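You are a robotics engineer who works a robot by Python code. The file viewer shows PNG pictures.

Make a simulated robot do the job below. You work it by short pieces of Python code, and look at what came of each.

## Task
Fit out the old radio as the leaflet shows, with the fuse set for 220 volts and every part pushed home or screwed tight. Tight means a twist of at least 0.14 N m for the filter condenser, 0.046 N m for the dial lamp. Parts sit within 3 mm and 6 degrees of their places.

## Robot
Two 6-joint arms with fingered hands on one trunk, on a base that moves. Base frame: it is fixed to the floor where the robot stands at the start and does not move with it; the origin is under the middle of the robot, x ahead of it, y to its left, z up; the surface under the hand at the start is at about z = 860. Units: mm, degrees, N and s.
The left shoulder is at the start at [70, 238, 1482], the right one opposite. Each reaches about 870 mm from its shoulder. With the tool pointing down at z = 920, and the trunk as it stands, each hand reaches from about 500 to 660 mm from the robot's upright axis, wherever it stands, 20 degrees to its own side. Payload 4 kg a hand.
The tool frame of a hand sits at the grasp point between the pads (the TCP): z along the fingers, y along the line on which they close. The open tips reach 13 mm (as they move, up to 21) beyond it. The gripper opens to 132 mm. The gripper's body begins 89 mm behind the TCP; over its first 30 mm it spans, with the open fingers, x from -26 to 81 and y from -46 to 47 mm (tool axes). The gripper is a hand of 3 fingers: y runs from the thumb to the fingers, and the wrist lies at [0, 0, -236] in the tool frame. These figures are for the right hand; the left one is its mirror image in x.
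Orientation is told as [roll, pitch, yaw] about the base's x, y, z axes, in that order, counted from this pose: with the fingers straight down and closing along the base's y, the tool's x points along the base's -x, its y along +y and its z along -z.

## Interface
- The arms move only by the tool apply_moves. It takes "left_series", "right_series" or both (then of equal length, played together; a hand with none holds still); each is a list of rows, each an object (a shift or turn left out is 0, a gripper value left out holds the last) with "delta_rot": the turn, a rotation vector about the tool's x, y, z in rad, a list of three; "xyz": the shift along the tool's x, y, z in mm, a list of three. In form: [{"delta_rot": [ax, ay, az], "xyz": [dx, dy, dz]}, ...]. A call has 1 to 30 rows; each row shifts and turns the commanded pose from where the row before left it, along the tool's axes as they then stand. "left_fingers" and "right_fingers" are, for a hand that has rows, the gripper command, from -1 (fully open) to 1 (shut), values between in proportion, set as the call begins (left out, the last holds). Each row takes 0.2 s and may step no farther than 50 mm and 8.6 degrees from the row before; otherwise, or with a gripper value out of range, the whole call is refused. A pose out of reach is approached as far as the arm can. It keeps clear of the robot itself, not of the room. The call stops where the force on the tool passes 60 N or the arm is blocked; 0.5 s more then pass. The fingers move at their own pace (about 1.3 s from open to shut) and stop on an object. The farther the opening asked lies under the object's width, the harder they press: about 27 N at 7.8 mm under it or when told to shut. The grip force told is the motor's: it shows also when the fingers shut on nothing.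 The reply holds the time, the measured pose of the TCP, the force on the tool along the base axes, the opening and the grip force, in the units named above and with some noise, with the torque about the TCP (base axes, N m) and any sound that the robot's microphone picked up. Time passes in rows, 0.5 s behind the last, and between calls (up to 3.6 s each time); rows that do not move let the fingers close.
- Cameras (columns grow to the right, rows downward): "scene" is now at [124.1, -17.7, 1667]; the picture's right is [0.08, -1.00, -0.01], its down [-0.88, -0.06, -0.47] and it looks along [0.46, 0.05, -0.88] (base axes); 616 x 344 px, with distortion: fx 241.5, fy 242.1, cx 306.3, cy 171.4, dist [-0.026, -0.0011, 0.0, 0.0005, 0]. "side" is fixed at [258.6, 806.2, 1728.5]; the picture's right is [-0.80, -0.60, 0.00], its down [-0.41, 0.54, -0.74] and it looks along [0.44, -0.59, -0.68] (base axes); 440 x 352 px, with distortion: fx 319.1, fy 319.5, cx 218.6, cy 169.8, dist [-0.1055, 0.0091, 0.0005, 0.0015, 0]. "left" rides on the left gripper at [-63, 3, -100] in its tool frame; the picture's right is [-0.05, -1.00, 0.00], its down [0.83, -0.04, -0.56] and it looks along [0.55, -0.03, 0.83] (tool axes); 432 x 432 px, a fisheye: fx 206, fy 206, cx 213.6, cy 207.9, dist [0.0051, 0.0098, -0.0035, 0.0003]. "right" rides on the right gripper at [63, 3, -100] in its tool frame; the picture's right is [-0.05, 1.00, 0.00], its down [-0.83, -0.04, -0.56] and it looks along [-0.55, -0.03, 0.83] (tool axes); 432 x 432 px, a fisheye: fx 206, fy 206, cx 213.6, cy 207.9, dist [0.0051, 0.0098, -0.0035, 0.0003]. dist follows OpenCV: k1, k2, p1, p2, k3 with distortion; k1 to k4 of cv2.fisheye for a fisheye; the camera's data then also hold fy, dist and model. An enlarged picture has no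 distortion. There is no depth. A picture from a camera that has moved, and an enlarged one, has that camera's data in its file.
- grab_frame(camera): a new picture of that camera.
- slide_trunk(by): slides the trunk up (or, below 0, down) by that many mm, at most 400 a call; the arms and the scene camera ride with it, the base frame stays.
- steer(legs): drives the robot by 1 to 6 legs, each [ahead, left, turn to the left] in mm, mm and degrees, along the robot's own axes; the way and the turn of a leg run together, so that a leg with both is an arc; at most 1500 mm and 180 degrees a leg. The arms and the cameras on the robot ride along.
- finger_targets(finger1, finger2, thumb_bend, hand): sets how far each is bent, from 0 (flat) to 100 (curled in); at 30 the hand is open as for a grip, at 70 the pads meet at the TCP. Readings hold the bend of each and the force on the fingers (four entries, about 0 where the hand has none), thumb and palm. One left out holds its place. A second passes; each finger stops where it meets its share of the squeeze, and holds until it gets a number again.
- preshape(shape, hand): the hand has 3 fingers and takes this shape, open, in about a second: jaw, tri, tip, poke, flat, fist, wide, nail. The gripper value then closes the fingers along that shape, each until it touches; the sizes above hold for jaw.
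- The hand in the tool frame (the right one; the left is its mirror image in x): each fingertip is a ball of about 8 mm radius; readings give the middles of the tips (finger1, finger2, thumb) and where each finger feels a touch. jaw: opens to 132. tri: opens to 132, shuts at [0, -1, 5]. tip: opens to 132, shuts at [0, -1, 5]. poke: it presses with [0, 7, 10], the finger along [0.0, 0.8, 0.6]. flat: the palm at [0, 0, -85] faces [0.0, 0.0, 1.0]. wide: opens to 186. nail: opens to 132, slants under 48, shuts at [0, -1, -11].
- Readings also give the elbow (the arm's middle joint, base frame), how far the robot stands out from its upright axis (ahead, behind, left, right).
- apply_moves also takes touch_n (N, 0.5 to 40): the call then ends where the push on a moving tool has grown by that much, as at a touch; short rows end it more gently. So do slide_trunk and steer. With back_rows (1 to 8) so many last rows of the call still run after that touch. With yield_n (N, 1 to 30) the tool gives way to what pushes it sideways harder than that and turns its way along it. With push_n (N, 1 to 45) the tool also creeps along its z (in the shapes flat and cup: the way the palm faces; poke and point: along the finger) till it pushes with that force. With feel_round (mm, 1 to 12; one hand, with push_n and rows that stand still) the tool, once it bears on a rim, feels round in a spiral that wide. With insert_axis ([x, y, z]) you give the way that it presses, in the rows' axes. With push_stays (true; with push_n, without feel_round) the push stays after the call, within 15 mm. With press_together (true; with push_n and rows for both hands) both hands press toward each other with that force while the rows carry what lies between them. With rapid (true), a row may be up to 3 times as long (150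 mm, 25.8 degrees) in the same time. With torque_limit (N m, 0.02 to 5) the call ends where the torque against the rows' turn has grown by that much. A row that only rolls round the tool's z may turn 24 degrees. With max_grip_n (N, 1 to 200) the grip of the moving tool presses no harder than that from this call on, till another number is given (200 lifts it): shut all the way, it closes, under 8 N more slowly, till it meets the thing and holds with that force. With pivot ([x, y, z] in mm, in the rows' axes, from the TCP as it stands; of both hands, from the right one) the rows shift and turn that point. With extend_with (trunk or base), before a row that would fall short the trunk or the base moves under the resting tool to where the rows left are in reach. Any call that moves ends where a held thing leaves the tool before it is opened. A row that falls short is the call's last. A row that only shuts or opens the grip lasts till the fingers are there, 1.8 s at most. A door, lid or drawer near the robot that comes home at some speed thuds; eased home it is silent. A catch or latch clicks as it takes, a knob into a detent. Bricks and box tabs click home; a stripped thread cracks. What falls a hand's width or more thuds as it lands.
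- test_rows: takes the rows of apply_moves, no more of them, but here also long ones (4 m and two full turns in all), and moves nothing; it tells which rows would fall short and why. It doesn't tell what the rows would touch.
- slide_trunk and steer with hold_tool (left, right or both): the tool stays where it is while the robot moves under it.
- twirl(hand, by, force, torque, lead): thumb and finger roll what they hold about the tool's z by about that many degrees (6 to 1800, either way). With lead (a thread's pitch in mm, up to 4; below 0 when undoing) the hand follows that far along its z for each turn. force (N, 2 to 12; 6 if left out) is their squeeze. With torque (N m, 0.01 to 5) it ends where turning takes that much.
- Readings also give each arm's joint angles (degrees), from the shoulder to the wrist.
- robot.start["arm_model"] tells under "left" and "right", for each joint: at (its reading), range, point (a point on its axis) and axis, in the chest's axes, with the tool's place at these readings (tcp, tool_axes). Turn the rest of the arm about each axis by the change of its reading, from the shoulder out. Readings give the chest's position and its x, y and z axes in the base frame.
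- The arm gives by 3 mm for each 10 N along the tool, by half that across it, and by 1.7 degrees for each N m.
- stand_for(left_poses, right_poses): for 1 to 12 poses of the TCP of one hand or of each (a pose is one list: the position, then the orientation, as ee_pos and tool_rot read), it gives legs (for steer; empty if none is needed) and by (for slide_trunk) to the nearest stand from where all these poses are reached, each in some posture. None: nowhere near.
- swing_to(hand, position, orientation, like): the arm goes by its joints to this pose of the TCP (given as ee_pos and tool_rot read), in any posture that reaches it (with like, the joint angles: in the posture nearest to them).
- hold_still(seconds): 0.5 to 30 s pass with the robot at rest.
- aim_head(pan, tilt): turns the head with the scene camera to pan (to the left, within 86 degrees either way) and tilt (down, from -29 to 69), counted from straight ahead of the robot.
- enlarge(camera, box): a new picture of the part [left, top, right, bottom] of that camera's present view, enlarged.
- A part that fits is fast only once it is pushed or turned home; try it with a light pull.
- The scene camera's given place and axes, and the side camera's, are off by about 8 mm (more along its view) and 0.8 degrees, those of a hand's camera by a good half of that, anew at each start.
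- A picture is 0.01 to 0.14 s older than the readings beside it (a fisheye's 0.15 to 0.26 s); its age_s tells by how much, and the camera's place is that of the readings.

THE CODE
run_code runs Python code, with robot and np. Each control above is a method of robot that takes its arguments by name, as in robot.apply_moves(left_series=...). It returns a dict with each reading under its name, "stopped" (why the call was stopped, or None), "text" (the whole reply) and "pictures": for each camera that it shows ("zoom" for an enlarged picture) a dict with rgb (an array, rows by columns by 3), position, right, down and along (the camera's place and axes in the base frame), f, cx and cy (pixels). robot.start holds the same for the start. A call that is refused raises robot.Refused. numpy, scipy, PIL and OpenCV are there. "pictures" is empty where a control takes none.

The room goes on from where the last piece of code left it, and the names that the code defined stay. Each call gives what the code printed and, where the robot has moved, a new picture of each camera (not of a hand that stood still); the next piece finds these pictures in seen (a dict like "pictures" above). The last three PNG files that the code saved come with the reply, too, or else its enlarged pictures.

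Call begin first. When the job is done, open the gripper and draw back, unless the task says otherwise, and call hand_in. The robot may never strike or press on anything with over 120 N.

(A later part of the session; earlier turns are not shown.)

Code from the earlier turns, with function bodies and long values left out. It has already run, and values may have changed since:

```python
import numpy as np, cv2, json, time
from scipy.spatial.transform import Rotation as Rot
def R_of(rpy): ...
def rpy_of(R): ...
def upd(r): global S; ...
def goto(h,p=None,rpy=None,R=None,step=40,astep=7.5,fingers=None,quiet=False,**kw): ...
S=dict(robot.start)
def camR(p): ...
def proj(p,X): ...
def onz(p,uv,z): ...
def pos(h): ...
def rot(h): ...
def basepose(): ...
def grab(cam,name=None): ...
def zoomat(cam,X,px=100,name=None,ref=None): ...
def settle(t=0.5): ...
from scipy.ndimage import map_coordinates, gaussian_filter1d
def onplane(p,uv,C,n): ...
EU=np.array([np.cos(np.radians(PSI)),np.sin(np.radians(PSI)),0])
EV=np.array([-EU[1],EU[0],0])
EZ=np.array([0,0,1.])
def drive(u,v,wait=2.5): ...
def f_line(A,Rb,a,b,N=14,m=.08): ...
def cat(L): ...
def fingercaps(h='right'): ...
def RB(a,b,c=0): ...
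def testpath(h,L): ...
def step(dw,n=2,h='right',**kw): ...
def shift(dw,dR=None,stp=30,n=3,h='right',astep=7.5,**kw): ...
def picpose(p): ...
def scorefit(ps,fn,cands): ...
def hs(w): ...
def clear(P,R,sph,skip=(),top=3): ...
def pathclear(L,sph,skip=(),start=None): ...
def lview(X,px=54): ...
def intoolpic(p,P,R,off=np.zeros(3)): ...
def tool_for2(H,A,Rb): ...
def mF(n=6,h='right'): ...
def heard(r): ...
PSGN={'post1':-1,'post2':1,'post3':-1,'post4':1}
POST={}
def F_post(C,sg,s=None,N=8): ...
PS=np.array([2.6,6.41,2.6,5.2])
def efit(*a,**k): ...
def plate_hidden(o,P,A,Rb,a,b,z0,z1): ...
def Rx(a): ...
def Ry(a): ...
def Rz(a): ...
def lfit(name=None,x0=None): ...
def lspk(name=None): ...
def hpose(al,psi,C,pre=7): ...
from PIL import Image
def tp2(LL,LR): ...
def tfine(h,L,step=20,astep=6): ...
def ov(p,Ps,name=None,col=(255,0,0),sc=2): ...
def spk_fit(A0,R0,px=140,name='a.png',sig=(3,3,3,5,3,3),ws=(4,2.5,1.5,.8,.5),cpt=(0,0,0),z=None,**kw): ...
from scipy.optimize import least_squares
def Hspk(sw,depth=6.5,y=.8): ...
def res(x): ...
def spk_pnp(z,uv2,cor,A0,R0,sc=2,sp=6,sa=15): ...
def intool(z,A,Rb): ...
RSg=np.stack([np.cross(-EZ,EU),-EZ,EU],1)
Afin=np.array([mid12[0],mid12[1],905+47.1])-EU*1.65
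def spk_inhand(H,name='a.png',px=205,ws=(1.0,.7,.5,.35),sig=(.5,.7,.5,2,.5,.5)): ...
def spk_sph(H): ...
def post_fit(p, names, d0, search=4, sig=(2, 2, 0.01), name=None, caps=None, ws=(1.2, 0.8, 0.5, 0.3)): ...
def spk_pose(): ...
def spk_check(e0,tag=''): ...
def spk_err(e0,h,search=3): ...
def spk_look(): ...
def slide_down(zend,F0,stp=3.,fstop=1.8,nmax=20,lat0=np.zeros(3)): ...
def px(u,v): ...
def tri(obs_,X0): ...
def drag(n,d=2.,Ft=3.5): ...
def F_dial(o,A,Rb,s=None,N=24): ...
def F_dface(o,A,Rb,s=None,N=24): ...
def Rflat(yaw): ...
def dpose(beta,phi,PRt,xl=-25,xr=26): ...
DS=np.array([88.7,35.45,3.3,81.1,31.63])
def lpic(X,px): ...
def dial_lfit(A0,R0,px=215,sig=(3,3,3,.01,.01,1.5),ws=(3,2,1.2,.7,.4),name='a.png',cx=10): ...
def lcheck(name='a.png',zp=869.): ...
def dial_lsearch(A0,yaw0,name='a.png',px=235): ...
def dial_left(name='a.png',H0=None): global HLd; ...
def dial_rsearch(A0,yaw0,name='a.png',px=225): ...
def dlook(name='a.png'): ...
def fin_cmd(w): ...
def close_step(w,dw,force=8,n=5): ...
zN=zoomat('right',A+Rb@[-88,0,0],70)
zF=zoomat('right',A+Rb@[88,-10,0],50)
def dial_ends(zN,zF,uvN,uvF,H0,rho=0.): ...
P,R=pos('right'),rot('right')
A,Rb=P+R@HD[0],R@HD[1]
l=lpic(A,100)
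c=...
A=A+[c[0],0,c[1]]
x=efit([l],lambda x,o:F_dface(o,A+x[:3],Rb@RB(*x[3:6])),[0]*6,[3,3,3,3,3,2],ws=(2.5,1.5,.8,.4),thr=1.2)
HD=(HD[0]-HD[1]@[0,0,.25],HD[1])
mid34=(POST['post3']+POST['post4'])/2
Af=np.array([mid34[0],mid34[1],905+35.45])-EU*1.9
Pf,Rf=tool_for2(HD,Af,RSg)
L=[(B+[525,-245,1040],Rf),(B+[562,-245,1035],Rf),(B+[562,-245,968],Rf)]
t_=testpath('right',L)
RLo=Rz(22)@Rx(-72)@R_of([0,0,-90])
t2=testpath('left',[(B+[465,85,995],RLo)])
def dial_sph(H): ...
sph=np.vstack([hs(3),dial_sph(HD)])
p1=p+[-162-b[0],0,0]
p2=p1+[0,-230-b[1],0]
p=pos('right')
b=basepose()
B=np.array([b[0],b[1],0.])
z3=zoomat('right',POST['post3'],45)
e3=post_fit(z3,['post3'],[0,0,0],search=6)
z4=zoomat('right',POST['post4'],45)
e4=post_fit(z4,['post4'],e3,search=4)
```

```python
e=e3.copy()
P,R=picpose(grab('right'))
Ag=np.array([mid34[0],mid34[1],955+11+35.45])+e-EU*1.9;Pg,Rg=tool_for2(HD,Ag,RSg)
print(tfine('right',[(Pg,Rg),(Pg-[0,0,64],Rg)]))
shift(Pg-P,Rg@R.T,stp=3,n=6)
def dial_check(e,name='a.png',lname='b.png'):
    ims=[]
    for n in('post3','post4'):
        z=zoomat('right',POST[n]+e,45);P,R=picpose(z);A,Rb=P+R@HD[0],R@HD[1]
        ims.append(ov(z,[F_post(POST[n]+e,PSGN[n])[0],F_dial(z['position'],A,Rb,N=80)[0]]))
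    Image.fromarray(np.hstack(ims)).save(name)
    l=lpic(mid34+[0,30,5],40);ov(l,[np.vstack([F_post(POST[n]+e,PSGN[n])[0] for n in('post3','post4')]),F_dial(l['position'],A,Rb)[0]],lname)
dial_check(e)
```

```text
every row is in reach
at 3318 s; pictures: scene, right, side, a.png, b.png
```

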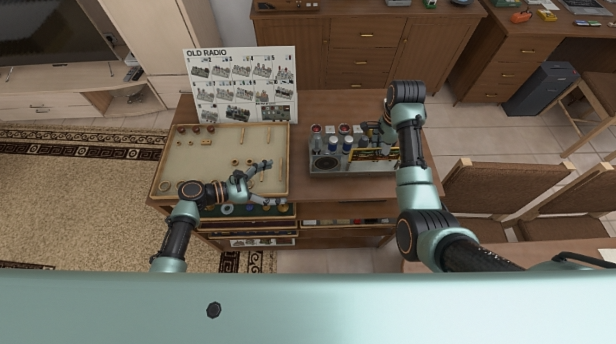

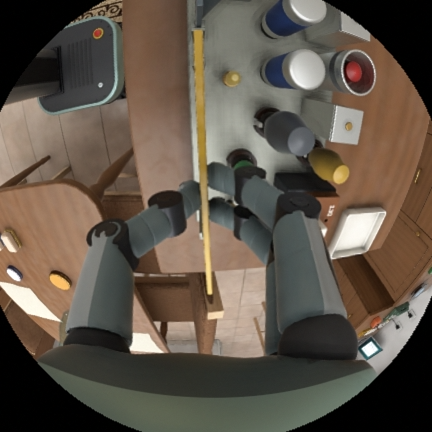

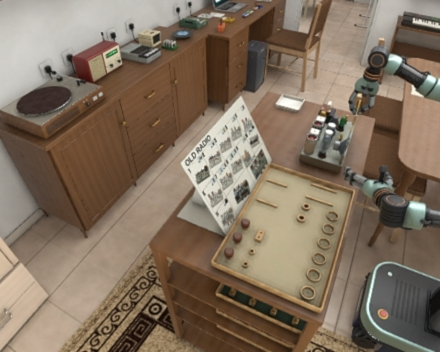

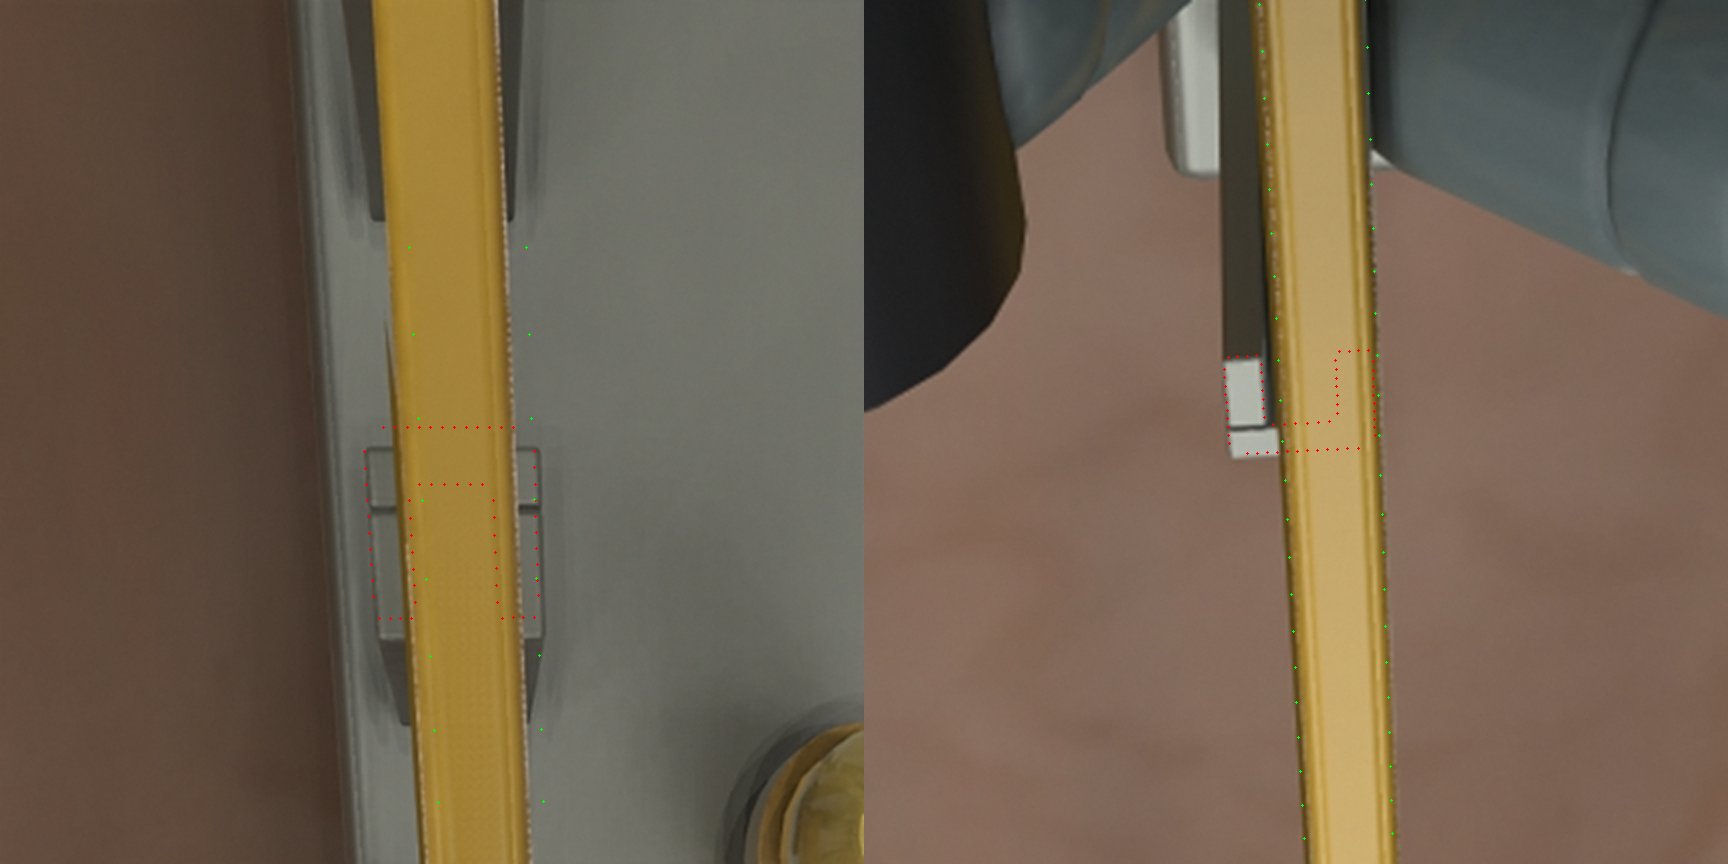

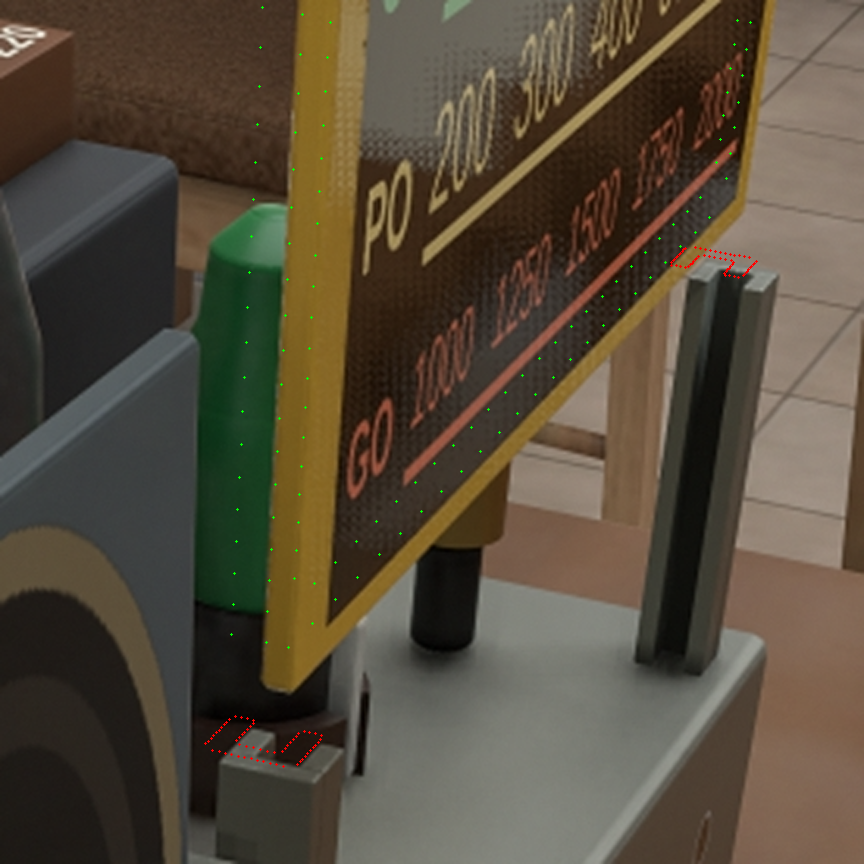

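```python
def F_postv(o,C,sg,N=10,z0=-2,z1=-35):
    t,l,a,b=PS;Rb=np.stack([sg*EV,EU,EZ],1);ob=Rb.T@(o-C)
    # vertical edges seen from the front left: outer corners
    L=[(-t,-b),(l,-b)]+([(-t,b)] if ob[0]<-t else [(l,b),(l,a),(l,-a)])
    return cat([f_line(np.array(C,float),Rb,[x,y,z0],[x,y,z1],N,.02) for x,y in L])
def dial_joint(H,e0,name='a.png',lname='b.png',dl0=np.zeros(3),ws=(1.5,1,.6,.35)):
    P,R=picpose(grab('right'));A0,R0=P+R@H[0],R@H[1]
    ps=[zoomat('right',POST['post3']+e0+[0,7,0],62),zoomat('right',POST['post4']+e0,45),zoomat('right',A0+R0@[80,-35,0],45)]
    P,R=picpose(ps[0]);A0,R0=P+R@H[0],R@H[1]
    for p in ps[1:]:
        Pp,Rp=picpose(p);q=intoolpic(p,Pp,Rp);Rc=camR(q)@R.T;p['position']=P+R@q['position'];p['right'],p['down'],p['along']=Rc
    l=lpic(mid34+[0,25,22],55);oR=ps[0]['position'];piv=np.array([0,-26.,1.9])
    def pose(x):
        Rb=R0@RB(*x[3:6]);return A0+R0@piv-Rb@piv+x[:3],Rb
    def posts(x):
        Q=Rz(x[9]);return {n:mid34+Q@(POST[n]-mid34)+e0+x[6:9] for n in('post3','post4')}
    far=lambda Pq,o,h:Pq+1e4*h[:,None]*(o-A0)/np.linalg.norm(o-A0)
    def g(x,o):
        A,Rb=pose(x);C=posts(x);a,b_,t=DS[:3]
        if np.linalg.norm(o-oR)<20:
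            L=[f_line(A,Rb,[-a,-b_+.5,zz],[a,-b_+.5,zz],90,.01) for zz in(-x[13],t+x[14])]+[f_line(A,Rb,[s*(a-.2),-b_+.25,.9],[s*(a-.2),-b_+.25,t-.9],8,.0) for s in(-1,1)]
            Q=cat([F_post(C[n],PSGN[n]) for n in C]+[f_line(C[n],np.stack([PSGN[n]*EV,EU,EZ],1),[xx,s*3.6,0],[xx,s*5.,0],5,0) for n in C for xx in(0,-2.6) for s in(-1,1)])
            h=plate_hidden(o,Q[0],A0,R0,a+1,b_,-.5,t+.5);return cat(L+[(far(Q[0],o,h),Q[1])])
        d=x[10:13]+dl0;A=A+d
        D=cat([F_dface(o,A,Rb,N=30),f_line(A,Rb,[-a,-b_,t-.3],[-a,b_,t-.3],20,.03)])
        Q=cat([F_post(C[n]+d,PSGN[n]) for n in C]+[F_postv(o,C[n]+d,PSGN[n]) for n in C])
        h=plate_hidden(o,Q[0]-d,A0,R0,a+1,b_+1,-.5,t+.5)|plate_hidden(o,Q[0]-d,Afin,RSg,48,48,-1,4);return cat([D,(far(Q[0],o,h),Q[1])])
    x0=np.zeros(15)
    Pl=g(x0,l['position'])[0];Pl=Pl[np.linalg.norm(Pl,axis=1)<3000]
    c=scorefit([l],lambda c,o:(Pl+[c[0],0,c[1]],),[np.array([i,j]) for i in np.arange(-6,6.1,.5) for j in np.arange(-6,6.1,.5)]);dl0=dl0+[c[0],0,c[1]]
    x=efit(ps+[l],g,x0,[1,1,1,1,.7,.4,2,2,1.5,.5,2,2,2,.2,.2],ws=ws,caps=fingercaps(),thr=1.2,verbose=False)
    A,Rb=pose(x);C=posts(x);Q=Rz(x[9]);eu,ev=Q@EU,Q@EV
    cN=A+Rb@[-DS[0],DS[1],DS[2]/2]-C['post3'];cF=A+Rb@[DS[0],DS[1],DS[2]/2]-C['post4']
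    out=dict(uN=cN@eu,uF=cF@eu,gN=-cN@ev,gF=cF@ev,hN=cN[2],hF=cF[2]);print({k:round(v,2) for k,v in out.items()},'tilt',np.degrees(Rot.from_matrix(Q@RSg@Rb.T).as_rotvec()).round(2),'x',x.round(2))
    Image.fromarray(np.hstack([ov(p,[g(x,p['position'])[0]]) for p in ps[:2]])).save(name);ov(l,[g(x,l['position'])[0]],lname)
    return (R.T@(A-P),R.T@Rb),e0+x[6:9],out,(A,Rb,P,Q)
HD2,e2,out,(A,Rb,P,Q)=dial_joint(HD,e+[0,-.8,0])
```

```text
{'uN': np.float64(-0.96), 'uF': np.float64(1.17), 'gN': np.float64(-2.92), 'gF': np.float64(4.8), 'hN': np.float64(8.25), 'hF': np.float64(7.68)} tilt [-0.1  -0.08 -0.72] x [-0.77  1.23 -0.11 -0.22 -0.28 -0.09  0.36 -0.11 -0.67 -0.28  0.24 -0.22  0.7  -0.6   0.39]
at 3318 s; pictures: a.png, b.png
```

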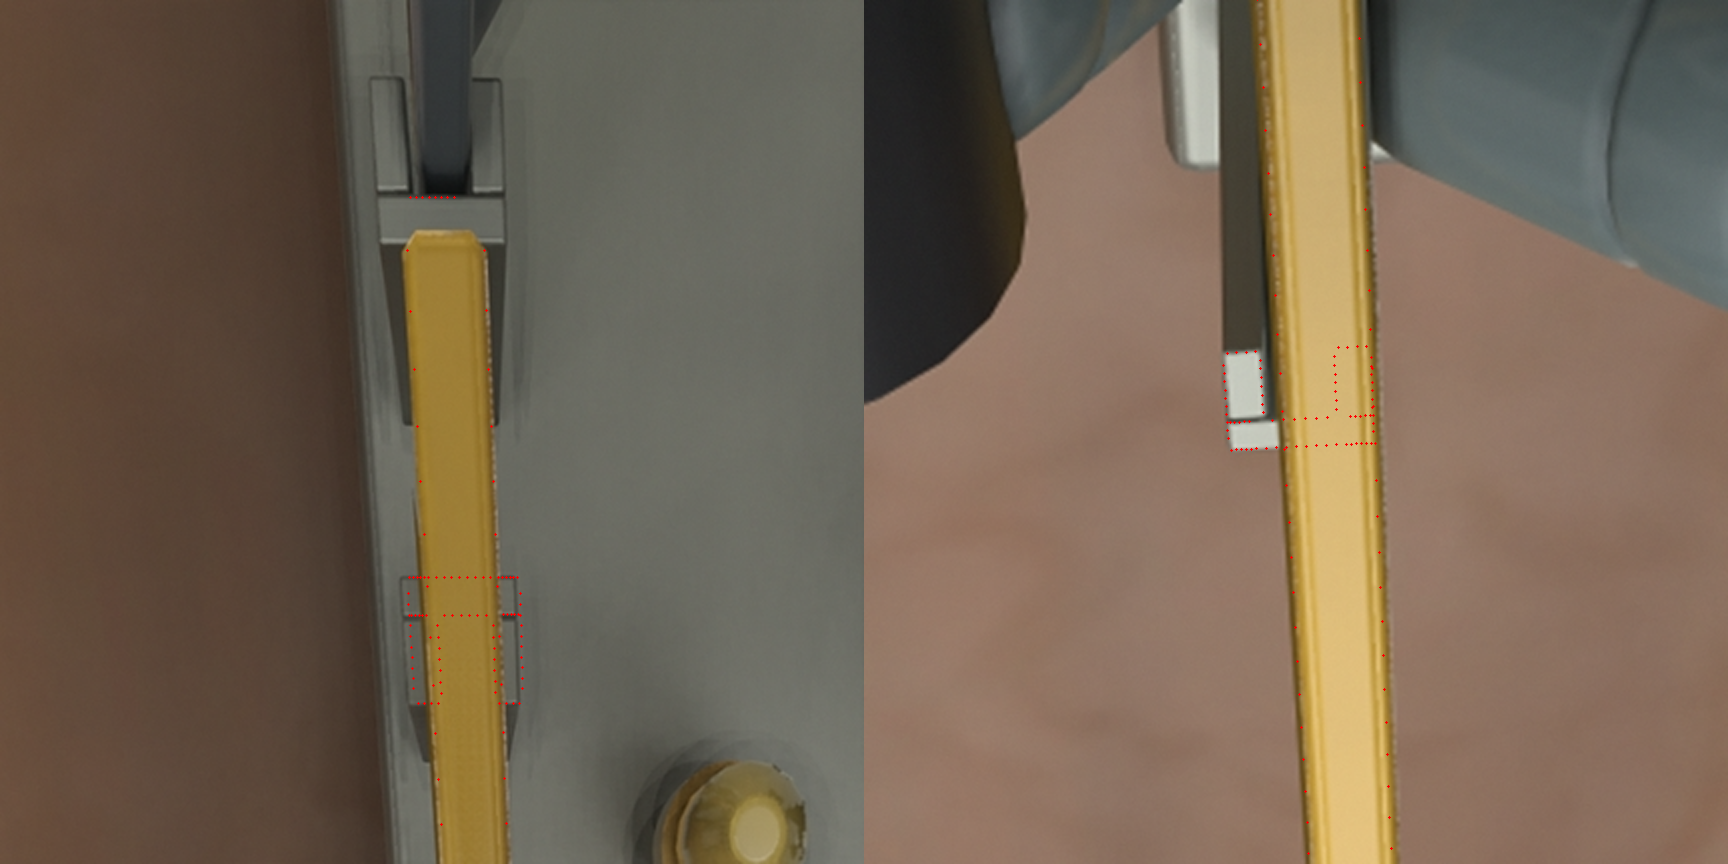

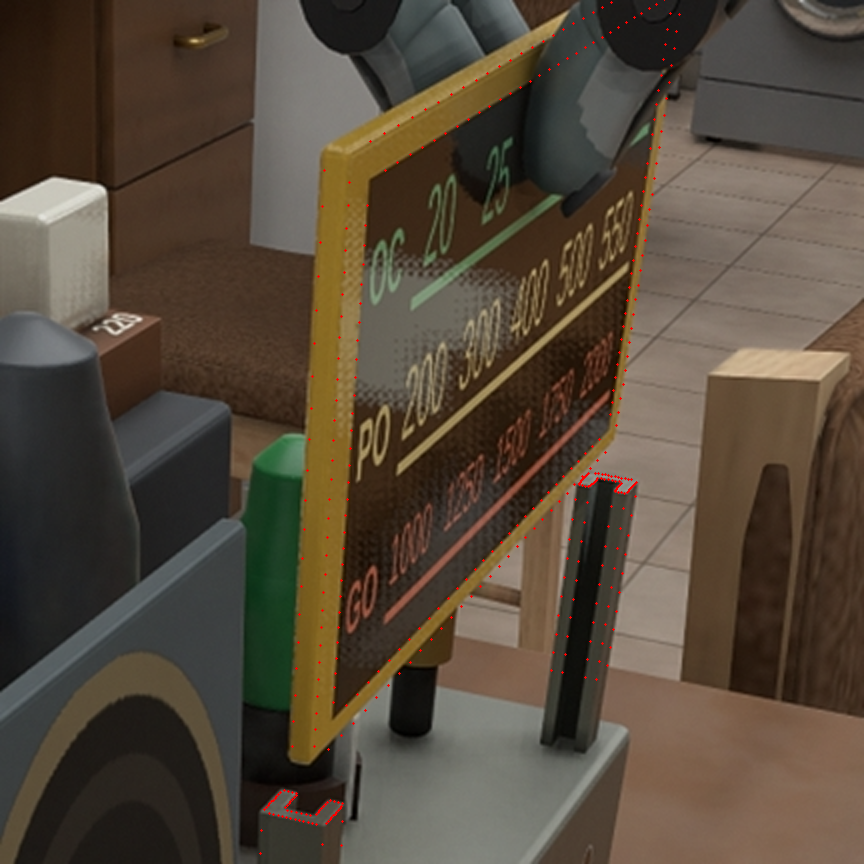

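```python
shift(-EV*2.1-EU*.95+[0,0,-4],Rz(-.55),stp=1.5,n=6)
def yellow(p):
    a=p['rgb'].astype(np.float32);return cv2.GaussianBlur((a[...,1]-a[...,2])/(a[...,1]+15),(0,0),.7)
def dial_meas(H,e0,name='a.png',lname='b.png',search=2.):
    P,R=picpose(grab('right'));A0,R0=P+R@H[0],R@H[1]
    ps=[zoomat('right',POST['post3']+e0+[0,7,0],62),zoomat('right',POST['post4']+e0,45),zoomat('right',A0+R0@[80,-35,0],45)]
    P,R=picpose(ps[0]);A0,R0=P+R@H[0],R@H[1]
    for p in ps[1:]:
        Pp,Rp=picpose(p);q=intoolpic(p,Pp,Rp);Rc=camR(q)@R.T;p['position']=P+R@q['position'];p['right'],p['down'],p['along']=Rc
    o=ps[0]['position'];obs_=[];ends=[]
    for k,p in enumerate(ps):
        Y=yellow(p);m=Y>.27;n,lab,st,_=cv2.connectedComponentsWithStats(m.astype(np.uint8));i=1+np.argmax(st[1:,3]);m=lab==i
        rows=np.where(m.sum(1)>12)[0];cen=np.array([(np.where(m[r])[0][[0,-1]].mean(),r) for r in rows]);w=np.array([np.ptp(np.where(m[r])[0]) for r in rows])
        ok=np.abs(w-np.polyval(np.polyfit(rows,w,1),rows))<2;c=np.polyfit(cen[ok,1],cen[ok,0],1)
        for r in (rows[0]+15,rows[-1]-15): obs_.append((p,c,r))
        if k!=1:
            r=rows[0] if k==0 else rows[-1];col=int(round(np.polyval(c,r)));pr=Y[r-6:r+7,col-4:col+5].mean(1);mid=(pr[:3].mean()+pr[-3:].mean())/2
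            j=np.where(np.diff(np.sign(pr-mid)))[0][0];rr=r-6+j+(mid-pr[j])/(pr[j+1]-pr[j]);ends.append((p,np.array([np.polyval(c,rr),rr])))
    def pose(x): return A0+x[:3],R0@RB(x[4],x[3],0)
    def res(x):
        A,Rb=pose(x);t=DS[2]/2;out=[]
        for (p,uv),X in zip(ends,([-DS[0]+.15,-DS[1]+.3,t],[DS[0]-.3,-DS[1]+.2,t])): out+=list(proj(p,(A+Rb@X)[None])[0]-uv)
        for p,c,r in obs_:
            X=onplane(p,np.array([np.polyval(c,r),r]),A+Rb@[0,-DS[1]+.5,0],Rb[:,1]);out.append(((Rb.T@(np.ravel(X)-A))[2]-t)*8)
        return np.r_[out,((Rb.T@(o-A))[2]-t+.3)*10]
    s=least_squares(res,np.zeros(5));A,Rb=pose(s.x);E={}
    ims=[]
    for n,p in zip(('post3','post4'),ps):
        C=POST[n]+e0;Rp=np.stack([PSGN[n]*EV,EU,EZ],1)
        Q=cat([f_line(C,Rp,[xx,sg*3.9,0],[xx,sg*4.9,0],4,0) for xx in(0,-2.6,6.41) for sg in(-1,1)]+[f_line(C,Rp,[-2.2,sg*5.2,0],[6,sg*5.2,0],12,0) for sg in(-1,1)])
        Y=yellow(p);vis=lambda d:map_coordinates(cv2.dilate(Y,np.ones((5,5))),proj(p,Q[0]+d).T[::-1],order=1)<.2
        c=np.zeros(3)
        if search:
            im=cv2.GaussianBlur(p['rgb'].astype(np.float32).mean(2),(0,0),.8);G=cv2.GaussianBlur(np.minimum(np.hypot(cv2.Sobel(im,5,1,0),cv2.Sobel(im,5,0,1)),45),(0,0),1)*(cv2.dilate(Y,np.ones((7,7)))<.2)
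            cs=[np.array([i,j,0]) for i in np.arange(-search,search+.01,.15) for j in np.arange(-search,search+.01,.2)]
            c=cs[int(np.argmax([map_coordinates(G,proj(p,Q[0]+d).T[::-1],order=1).sum() for d in cs]))]
        E[n]=e0+c;ims.append(ov(p,[F_post(POST[n]+E[n],PSGN[n])[0],np.array([A+Rb@[xx,yy,DS[2]/2] for xx in(-DS[0],DS[0]) for yy in(-DS[1],DS[1])])]))
    cN=A+Rb@[-DS[0],DS[1],DS[2]/2]-POST['post3']-E['post3'];cF=A+Rb@[DS[0],DS[1],DS[2]/2]-POST['post4']-E['post4']
    out=dict(uN=cN@EU,uF=cF@EU,gN=-cN@EV,gF=cF@EV,hN=cN[2],hF=cF[2]);print({k:round(float(v),2) for k,v in out.items()},'tilt',np.degrees(Rot.from_matrix(RSg@Rb.T).as_rotvec()).round(2),'x',s.x.round(2),'res',np.abs(s.fun).max().round(2),E)
    Image.fromarray(np.hstack(ims)).save(name);ov(lview(mid34+[0,30,0],40),[],lname)
    return (R.T@(A-P),R.T@Rb),E['post3'],out
HD2,e2,out=dial_meas(HD,e+[0,-.8,0])
```

```text
{'uN': -0.59, 'uF': -0.06, 'gN': -0.9, 'gF': 2.38, 'hN': 5.08, 'hF': 3.99} tilt [-0.26 -0.33 -0.2 ] x [-0.29  0.1  -0.06 -0.58 -0.31] res 23.24 {'post3': array([-1.04, -0.63,  0.  ]), 'post4': array([-1.04, -0.23,  0.  ])}
at 3321 s; pictures: scene, right, side, a.png, b.png
```

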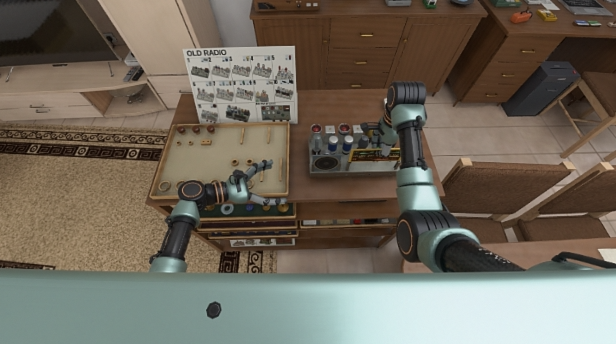

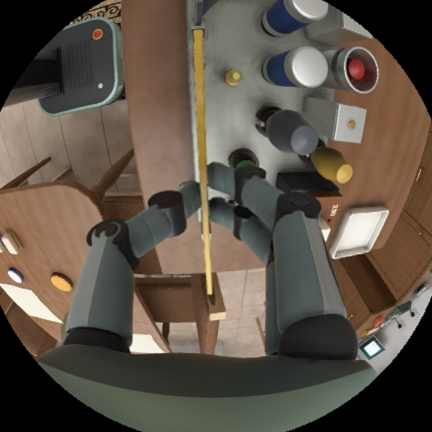

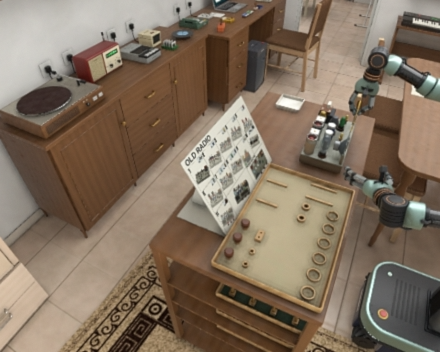

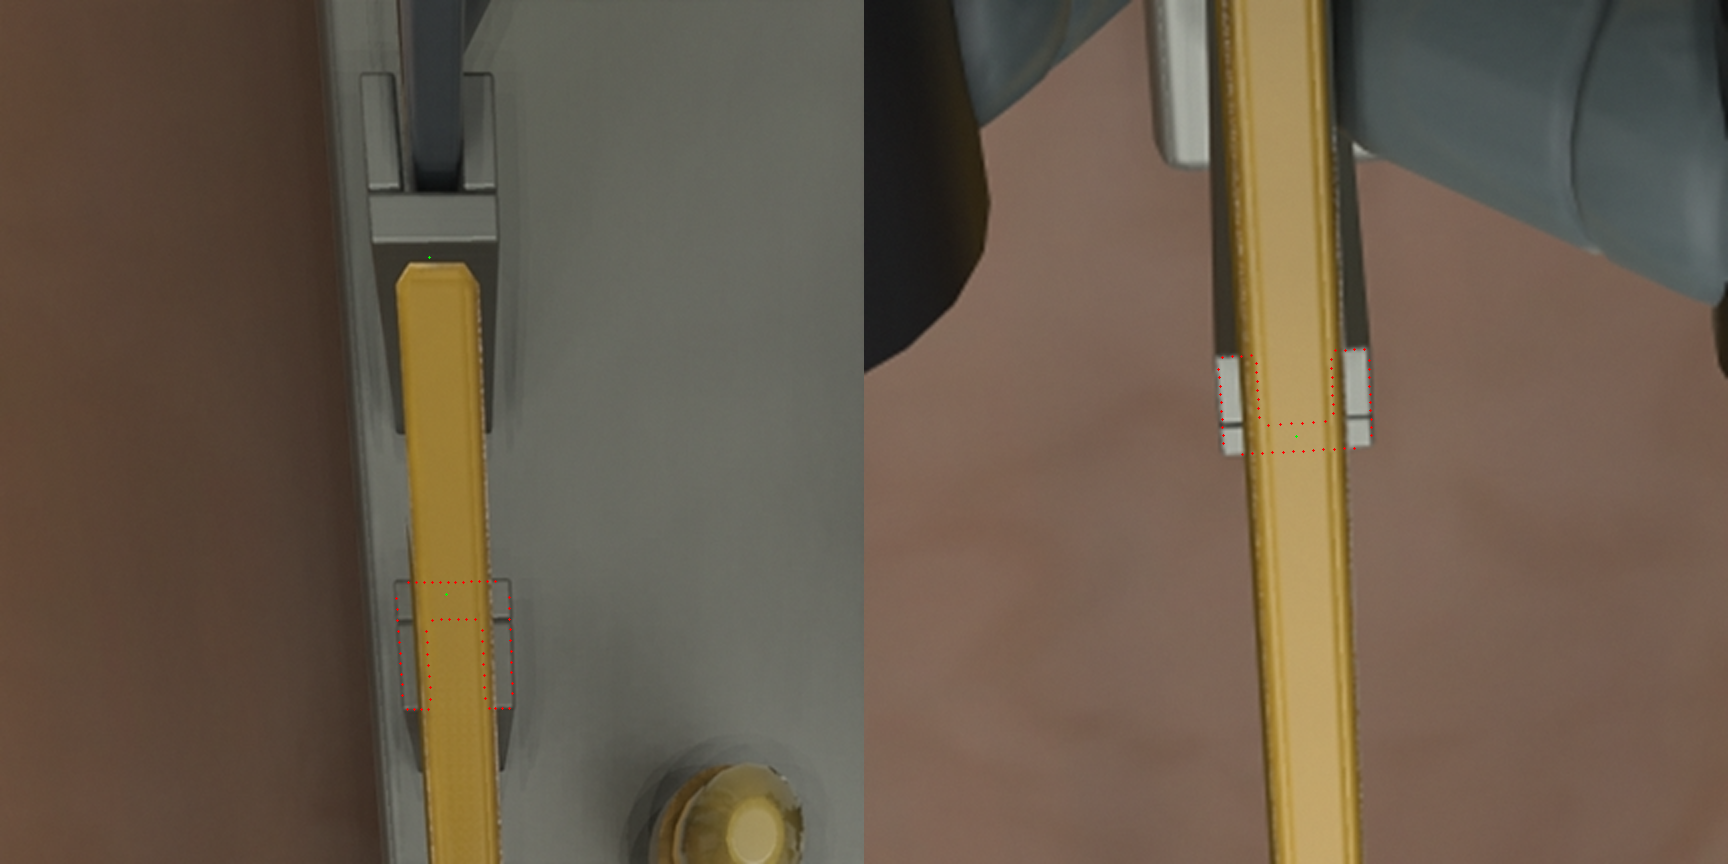

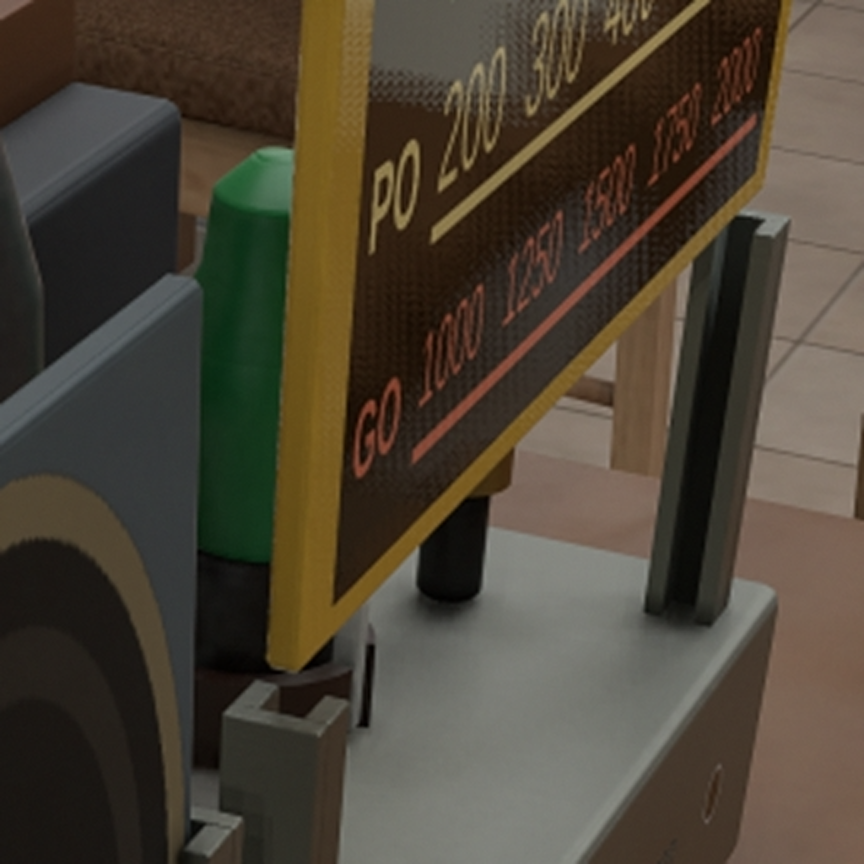

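```python
HD3=HD
def dial_meas2(e0,search=2.):
    P,R=picpose(grab('right'));ps=[zoomat('right',POST['post3']+e0+[0,7,0],62),zoomat('right',POST['post4']+e0,45)];ims=[];res={}
    for n,p in zip(('post3','post4'),ps):
        P,R=picpose(p);A,Rb=P+R@HD[0],R@HD[1];Y=yellow(p)
        m=Y>.3;k,lab,st,_=cv2.connectedComponentsWithStats(m.astype(np.uint8));i=1+np.argmax(st[1:,3]);m=lab==i
        rows=np.where(m.sum(1)>12)[0];cen=np.array([(np.where(m[r])[0][[0,-1]].mean(),r) for r in rows]);w=np.array([np.ptp(np.where(m[r])[0]) for r in rows])
        ok=np.abs(w-np.polyval(np.polyfit(rows,w,1),rows))<2;cl=np.polyfit(cen[ok,1],cen[ok,0],1)
        C=POST[n]+e0;Rp=np.stack([PSGN[n]*EV,EU,EZ],1)
        Q=cat([f_line(C,Rp,[xx,sg*3.9,0],[xx,sg*4.9,0],4,0) for xx in(0,-2.6,6.41) for sg in(-1,1)]+[f_line(C,Rp,[-2.2,sg*5.2,0],[6,sg*5.2,0],12,0) for sg in(-1,1)])
        im=cv2.GaussianBlur(p['rgb'].astype(np.float32).mean(2),(0,0),.8);G=cv2.GaussianBlur(np.minimum(np.hypot(cv2.Sobel(im,5,1,0),cv2.Sobel(im,5,0,1)),45),(0,0),1)*(cv2.dilate(Y,np.ones((7,7)))<.2)
        cs=[np.array([i,j,0]) for i in np.arange(-search,search+.01,.1) for j in np.arange(-search,search+.01,.15)]
        C=C+cs[int(np.argmax([map_coordinates(G,proj(p,Q[0]+d).T[::-1],order=1).sum() for d in cs]))]
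        r=proj(p,(C+PSGN[n]*EV*3)[None])[0][1];X=np.ravel(onz(p,np.array([np.polyval(cl,r),r]),C[2]));res['u'+n[-1]]=(X-C)@EU
        if n=='post3':
            r=rows[0]-.5;X=np.ravel(onplane(p,np.array([np.polyval(cl,r),r]),A+Rb@[0,-DS[1]+.3,0],Rb[:,1]))+Rb[:,1]*(2*DS[1]-.3)-Rb[:,0]*.15
            res['gN']=-(X-C)@EV;res['h']=X[2]-C[2];eo=C-POST[n]
        ims.append(ov(p,[F_post(C,PSGN[n])[0]]))
    print({k:round(float(v),2) for k,v in res.items()},'tilt',np.degrees(Rot.from_matrix(RSg@Rb.T).as_rotvec()).round(2),eo.round(2))
    Image.fromarray(np.hstack(ims)).save('a.png');ov(lview(mid34+[0,30,0],40),[],'b.png');return eo,res
e,res=dial_meas2(e2)
for i in range(3):
    d=-EV*(.95-res['gN'])*.8-EU*(res['u3']+res['u4'])/2*.7+[0,0,-max(res['h']-2.8,0)*.8]
    if abs(.95-res['gN'])<.35 and max(abs(res['u3']),abs(res['u4']))<.35 and res['h']<3.6: break
    shift(d,Rz(np.degrees((res['u3']-res['u4'])/179)*.7),stp=1,n=6);e,res=dial_meas2(e)
```

```text
{'u3': -0.16, 'gN': -0.8, 'h': 5.15, 'u4': -0.3} tilt [-0.26 -0.02  0.38] [-1.04 -0.53  0.  ]
{'u3': -0.32, 'gN': 0.9, 'h': 3.08, 'u4': -0.97} tilt [-0.32  0.08  0.39] [-0.54  0.62  0.  ]
{'u3': -0.48, 'gN': 0.89, 'h': 3.08, 'u4': -0.85} tilt [-0.32  0.08  0.39] [-0.34  0.72  0.  ]
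{'u3': -0.49, 'gN': 0.86, 'h': 3.08, 'u4': -0.84} tilt [-0.32  0.08  0.39] [-0.34  0.67  0.  ]
at 3325 s; pictures: scene, side, a.png, b.png
```

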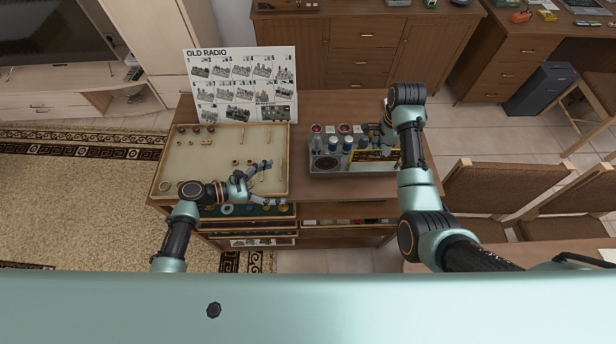

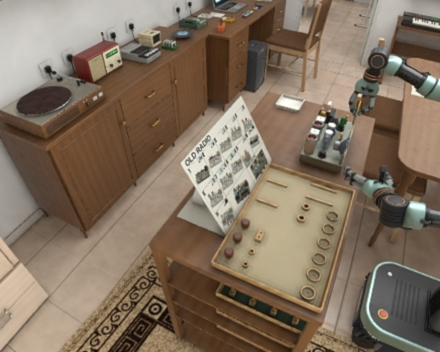

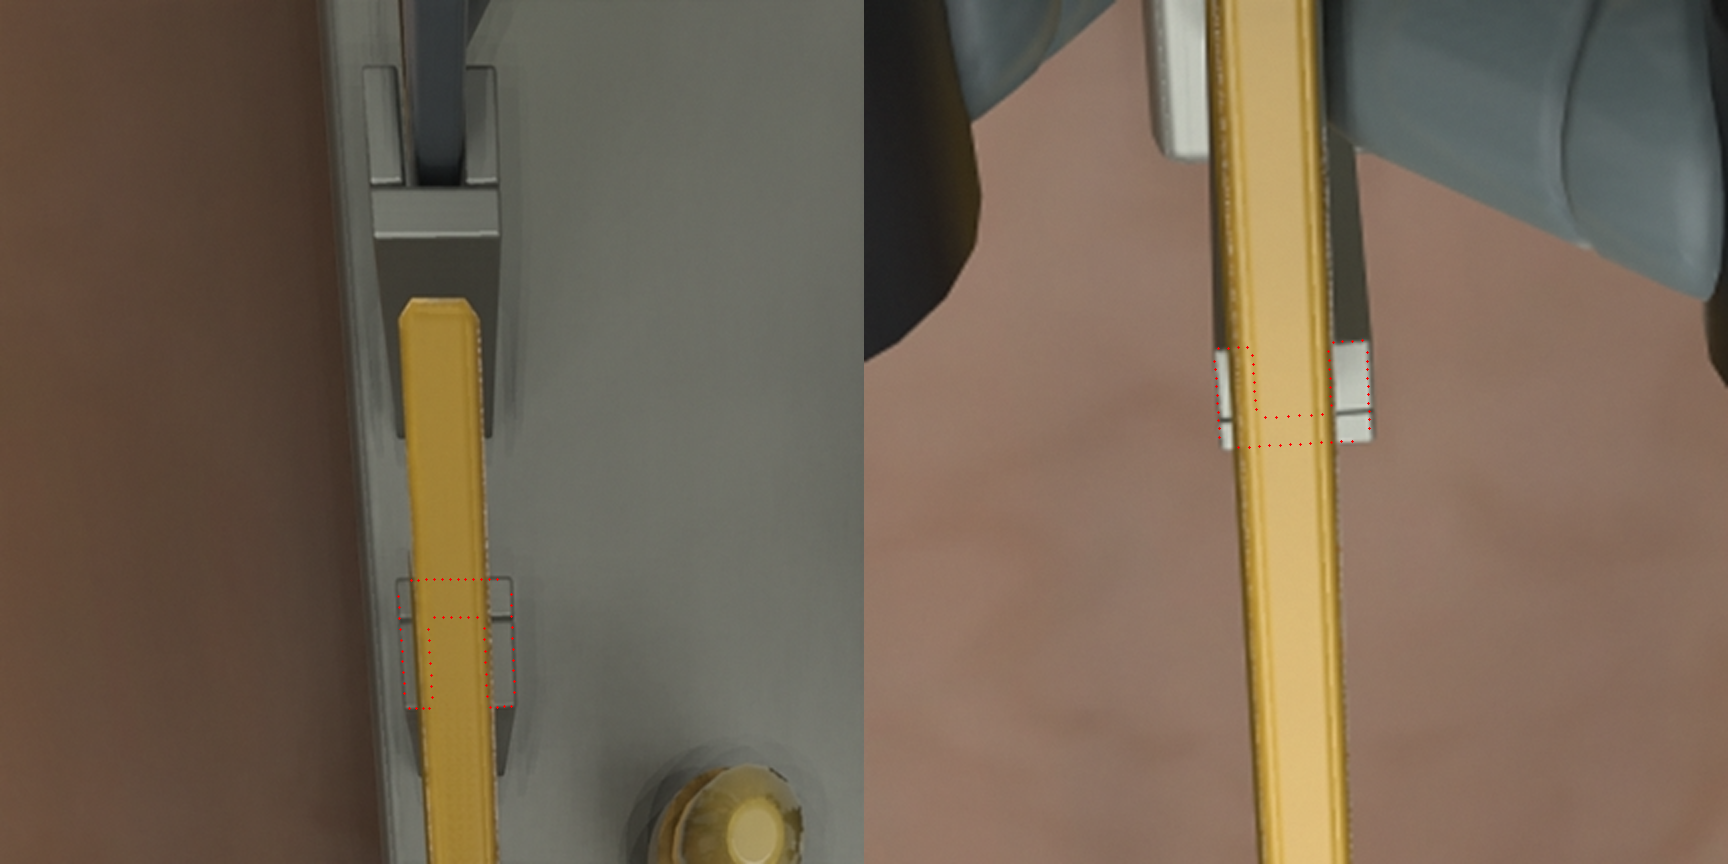

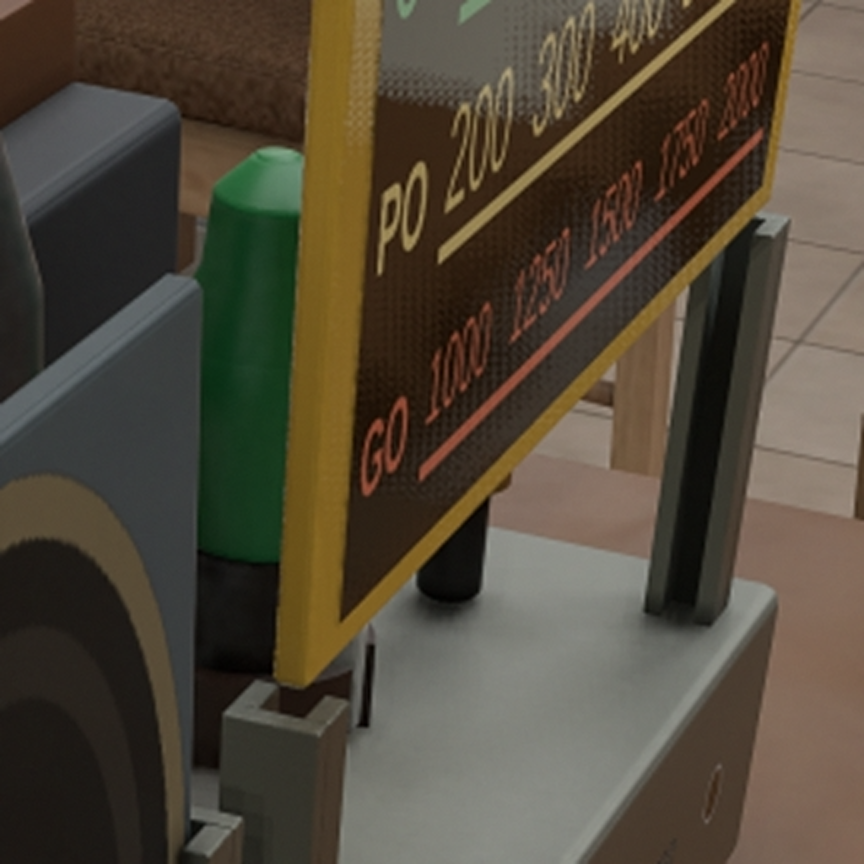

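```python
F0=mF(5)
step(EU*.9+[0,0,-1.],n=5);print(np.array(S['right_mean force'])-F0);e,res=dial_meas2(e)
```

```text
[-0.15 -0.19  0.16]
{'u3': 0.88, 'gN': 1.16, 'h': 2.47, 'u4': 0.7} tilt [-0.5   0.14  0.38] [0.26 0.32 0.  ]
at 3328 s; pictures: scene, side, a.png, b.png
```

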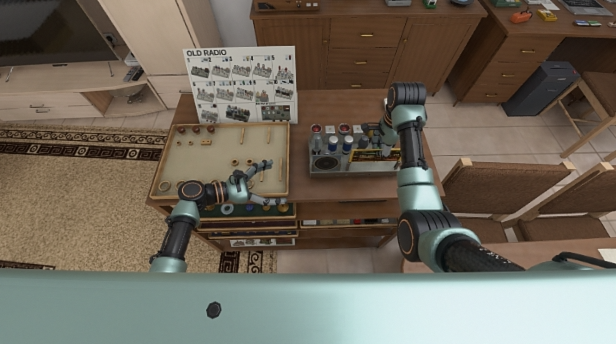

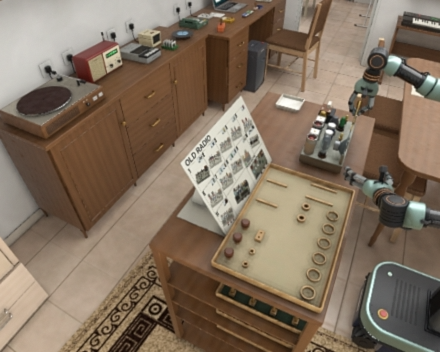

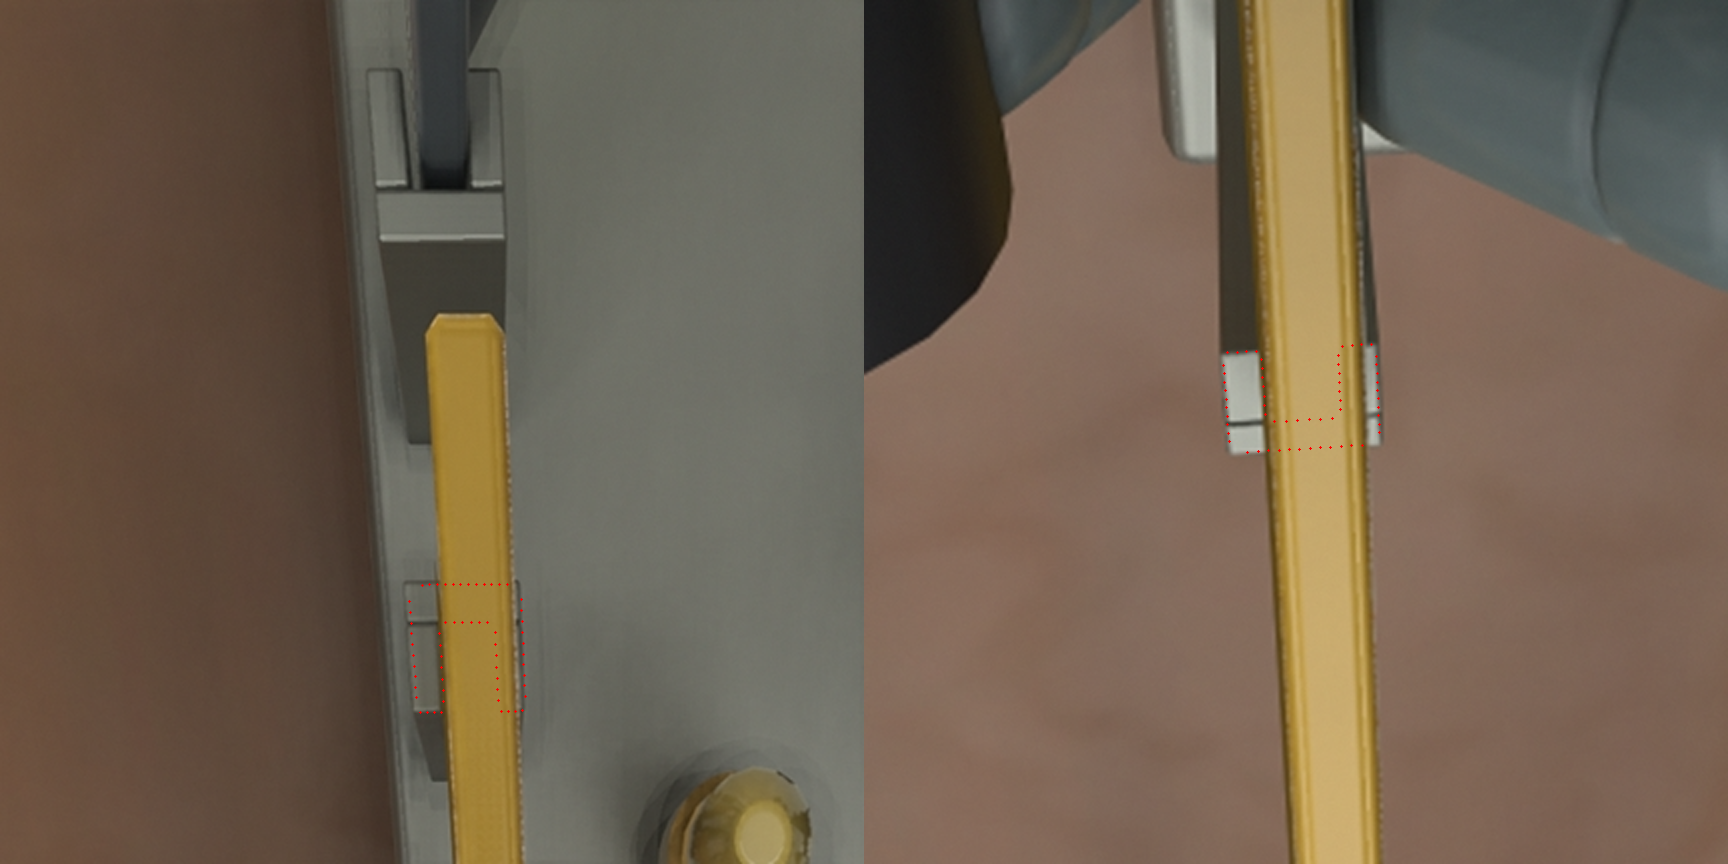

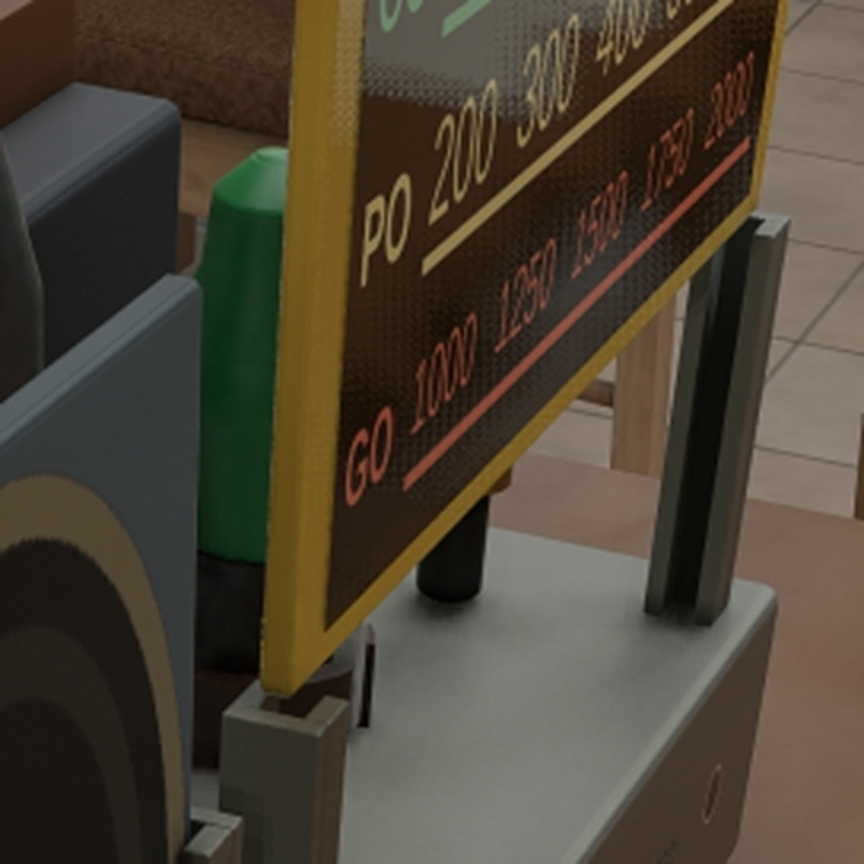

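```python
step(-EU*1.05+[0,0,-1.],n=5);print(np.array(S['right_mean force'])-F0);e,res=dial_meas2(e)
```

```text
[-0.1   0.66  0.5 ]
{'u3': -0.38, 'gN': 1.29, 'h': 0.84, 'u4': -0.56} tilt [-0.24  0.05  0.32] [-0.64 -0.78  0.  ]
at 3329 s; pictures: scene, side, a.png, b.png
```

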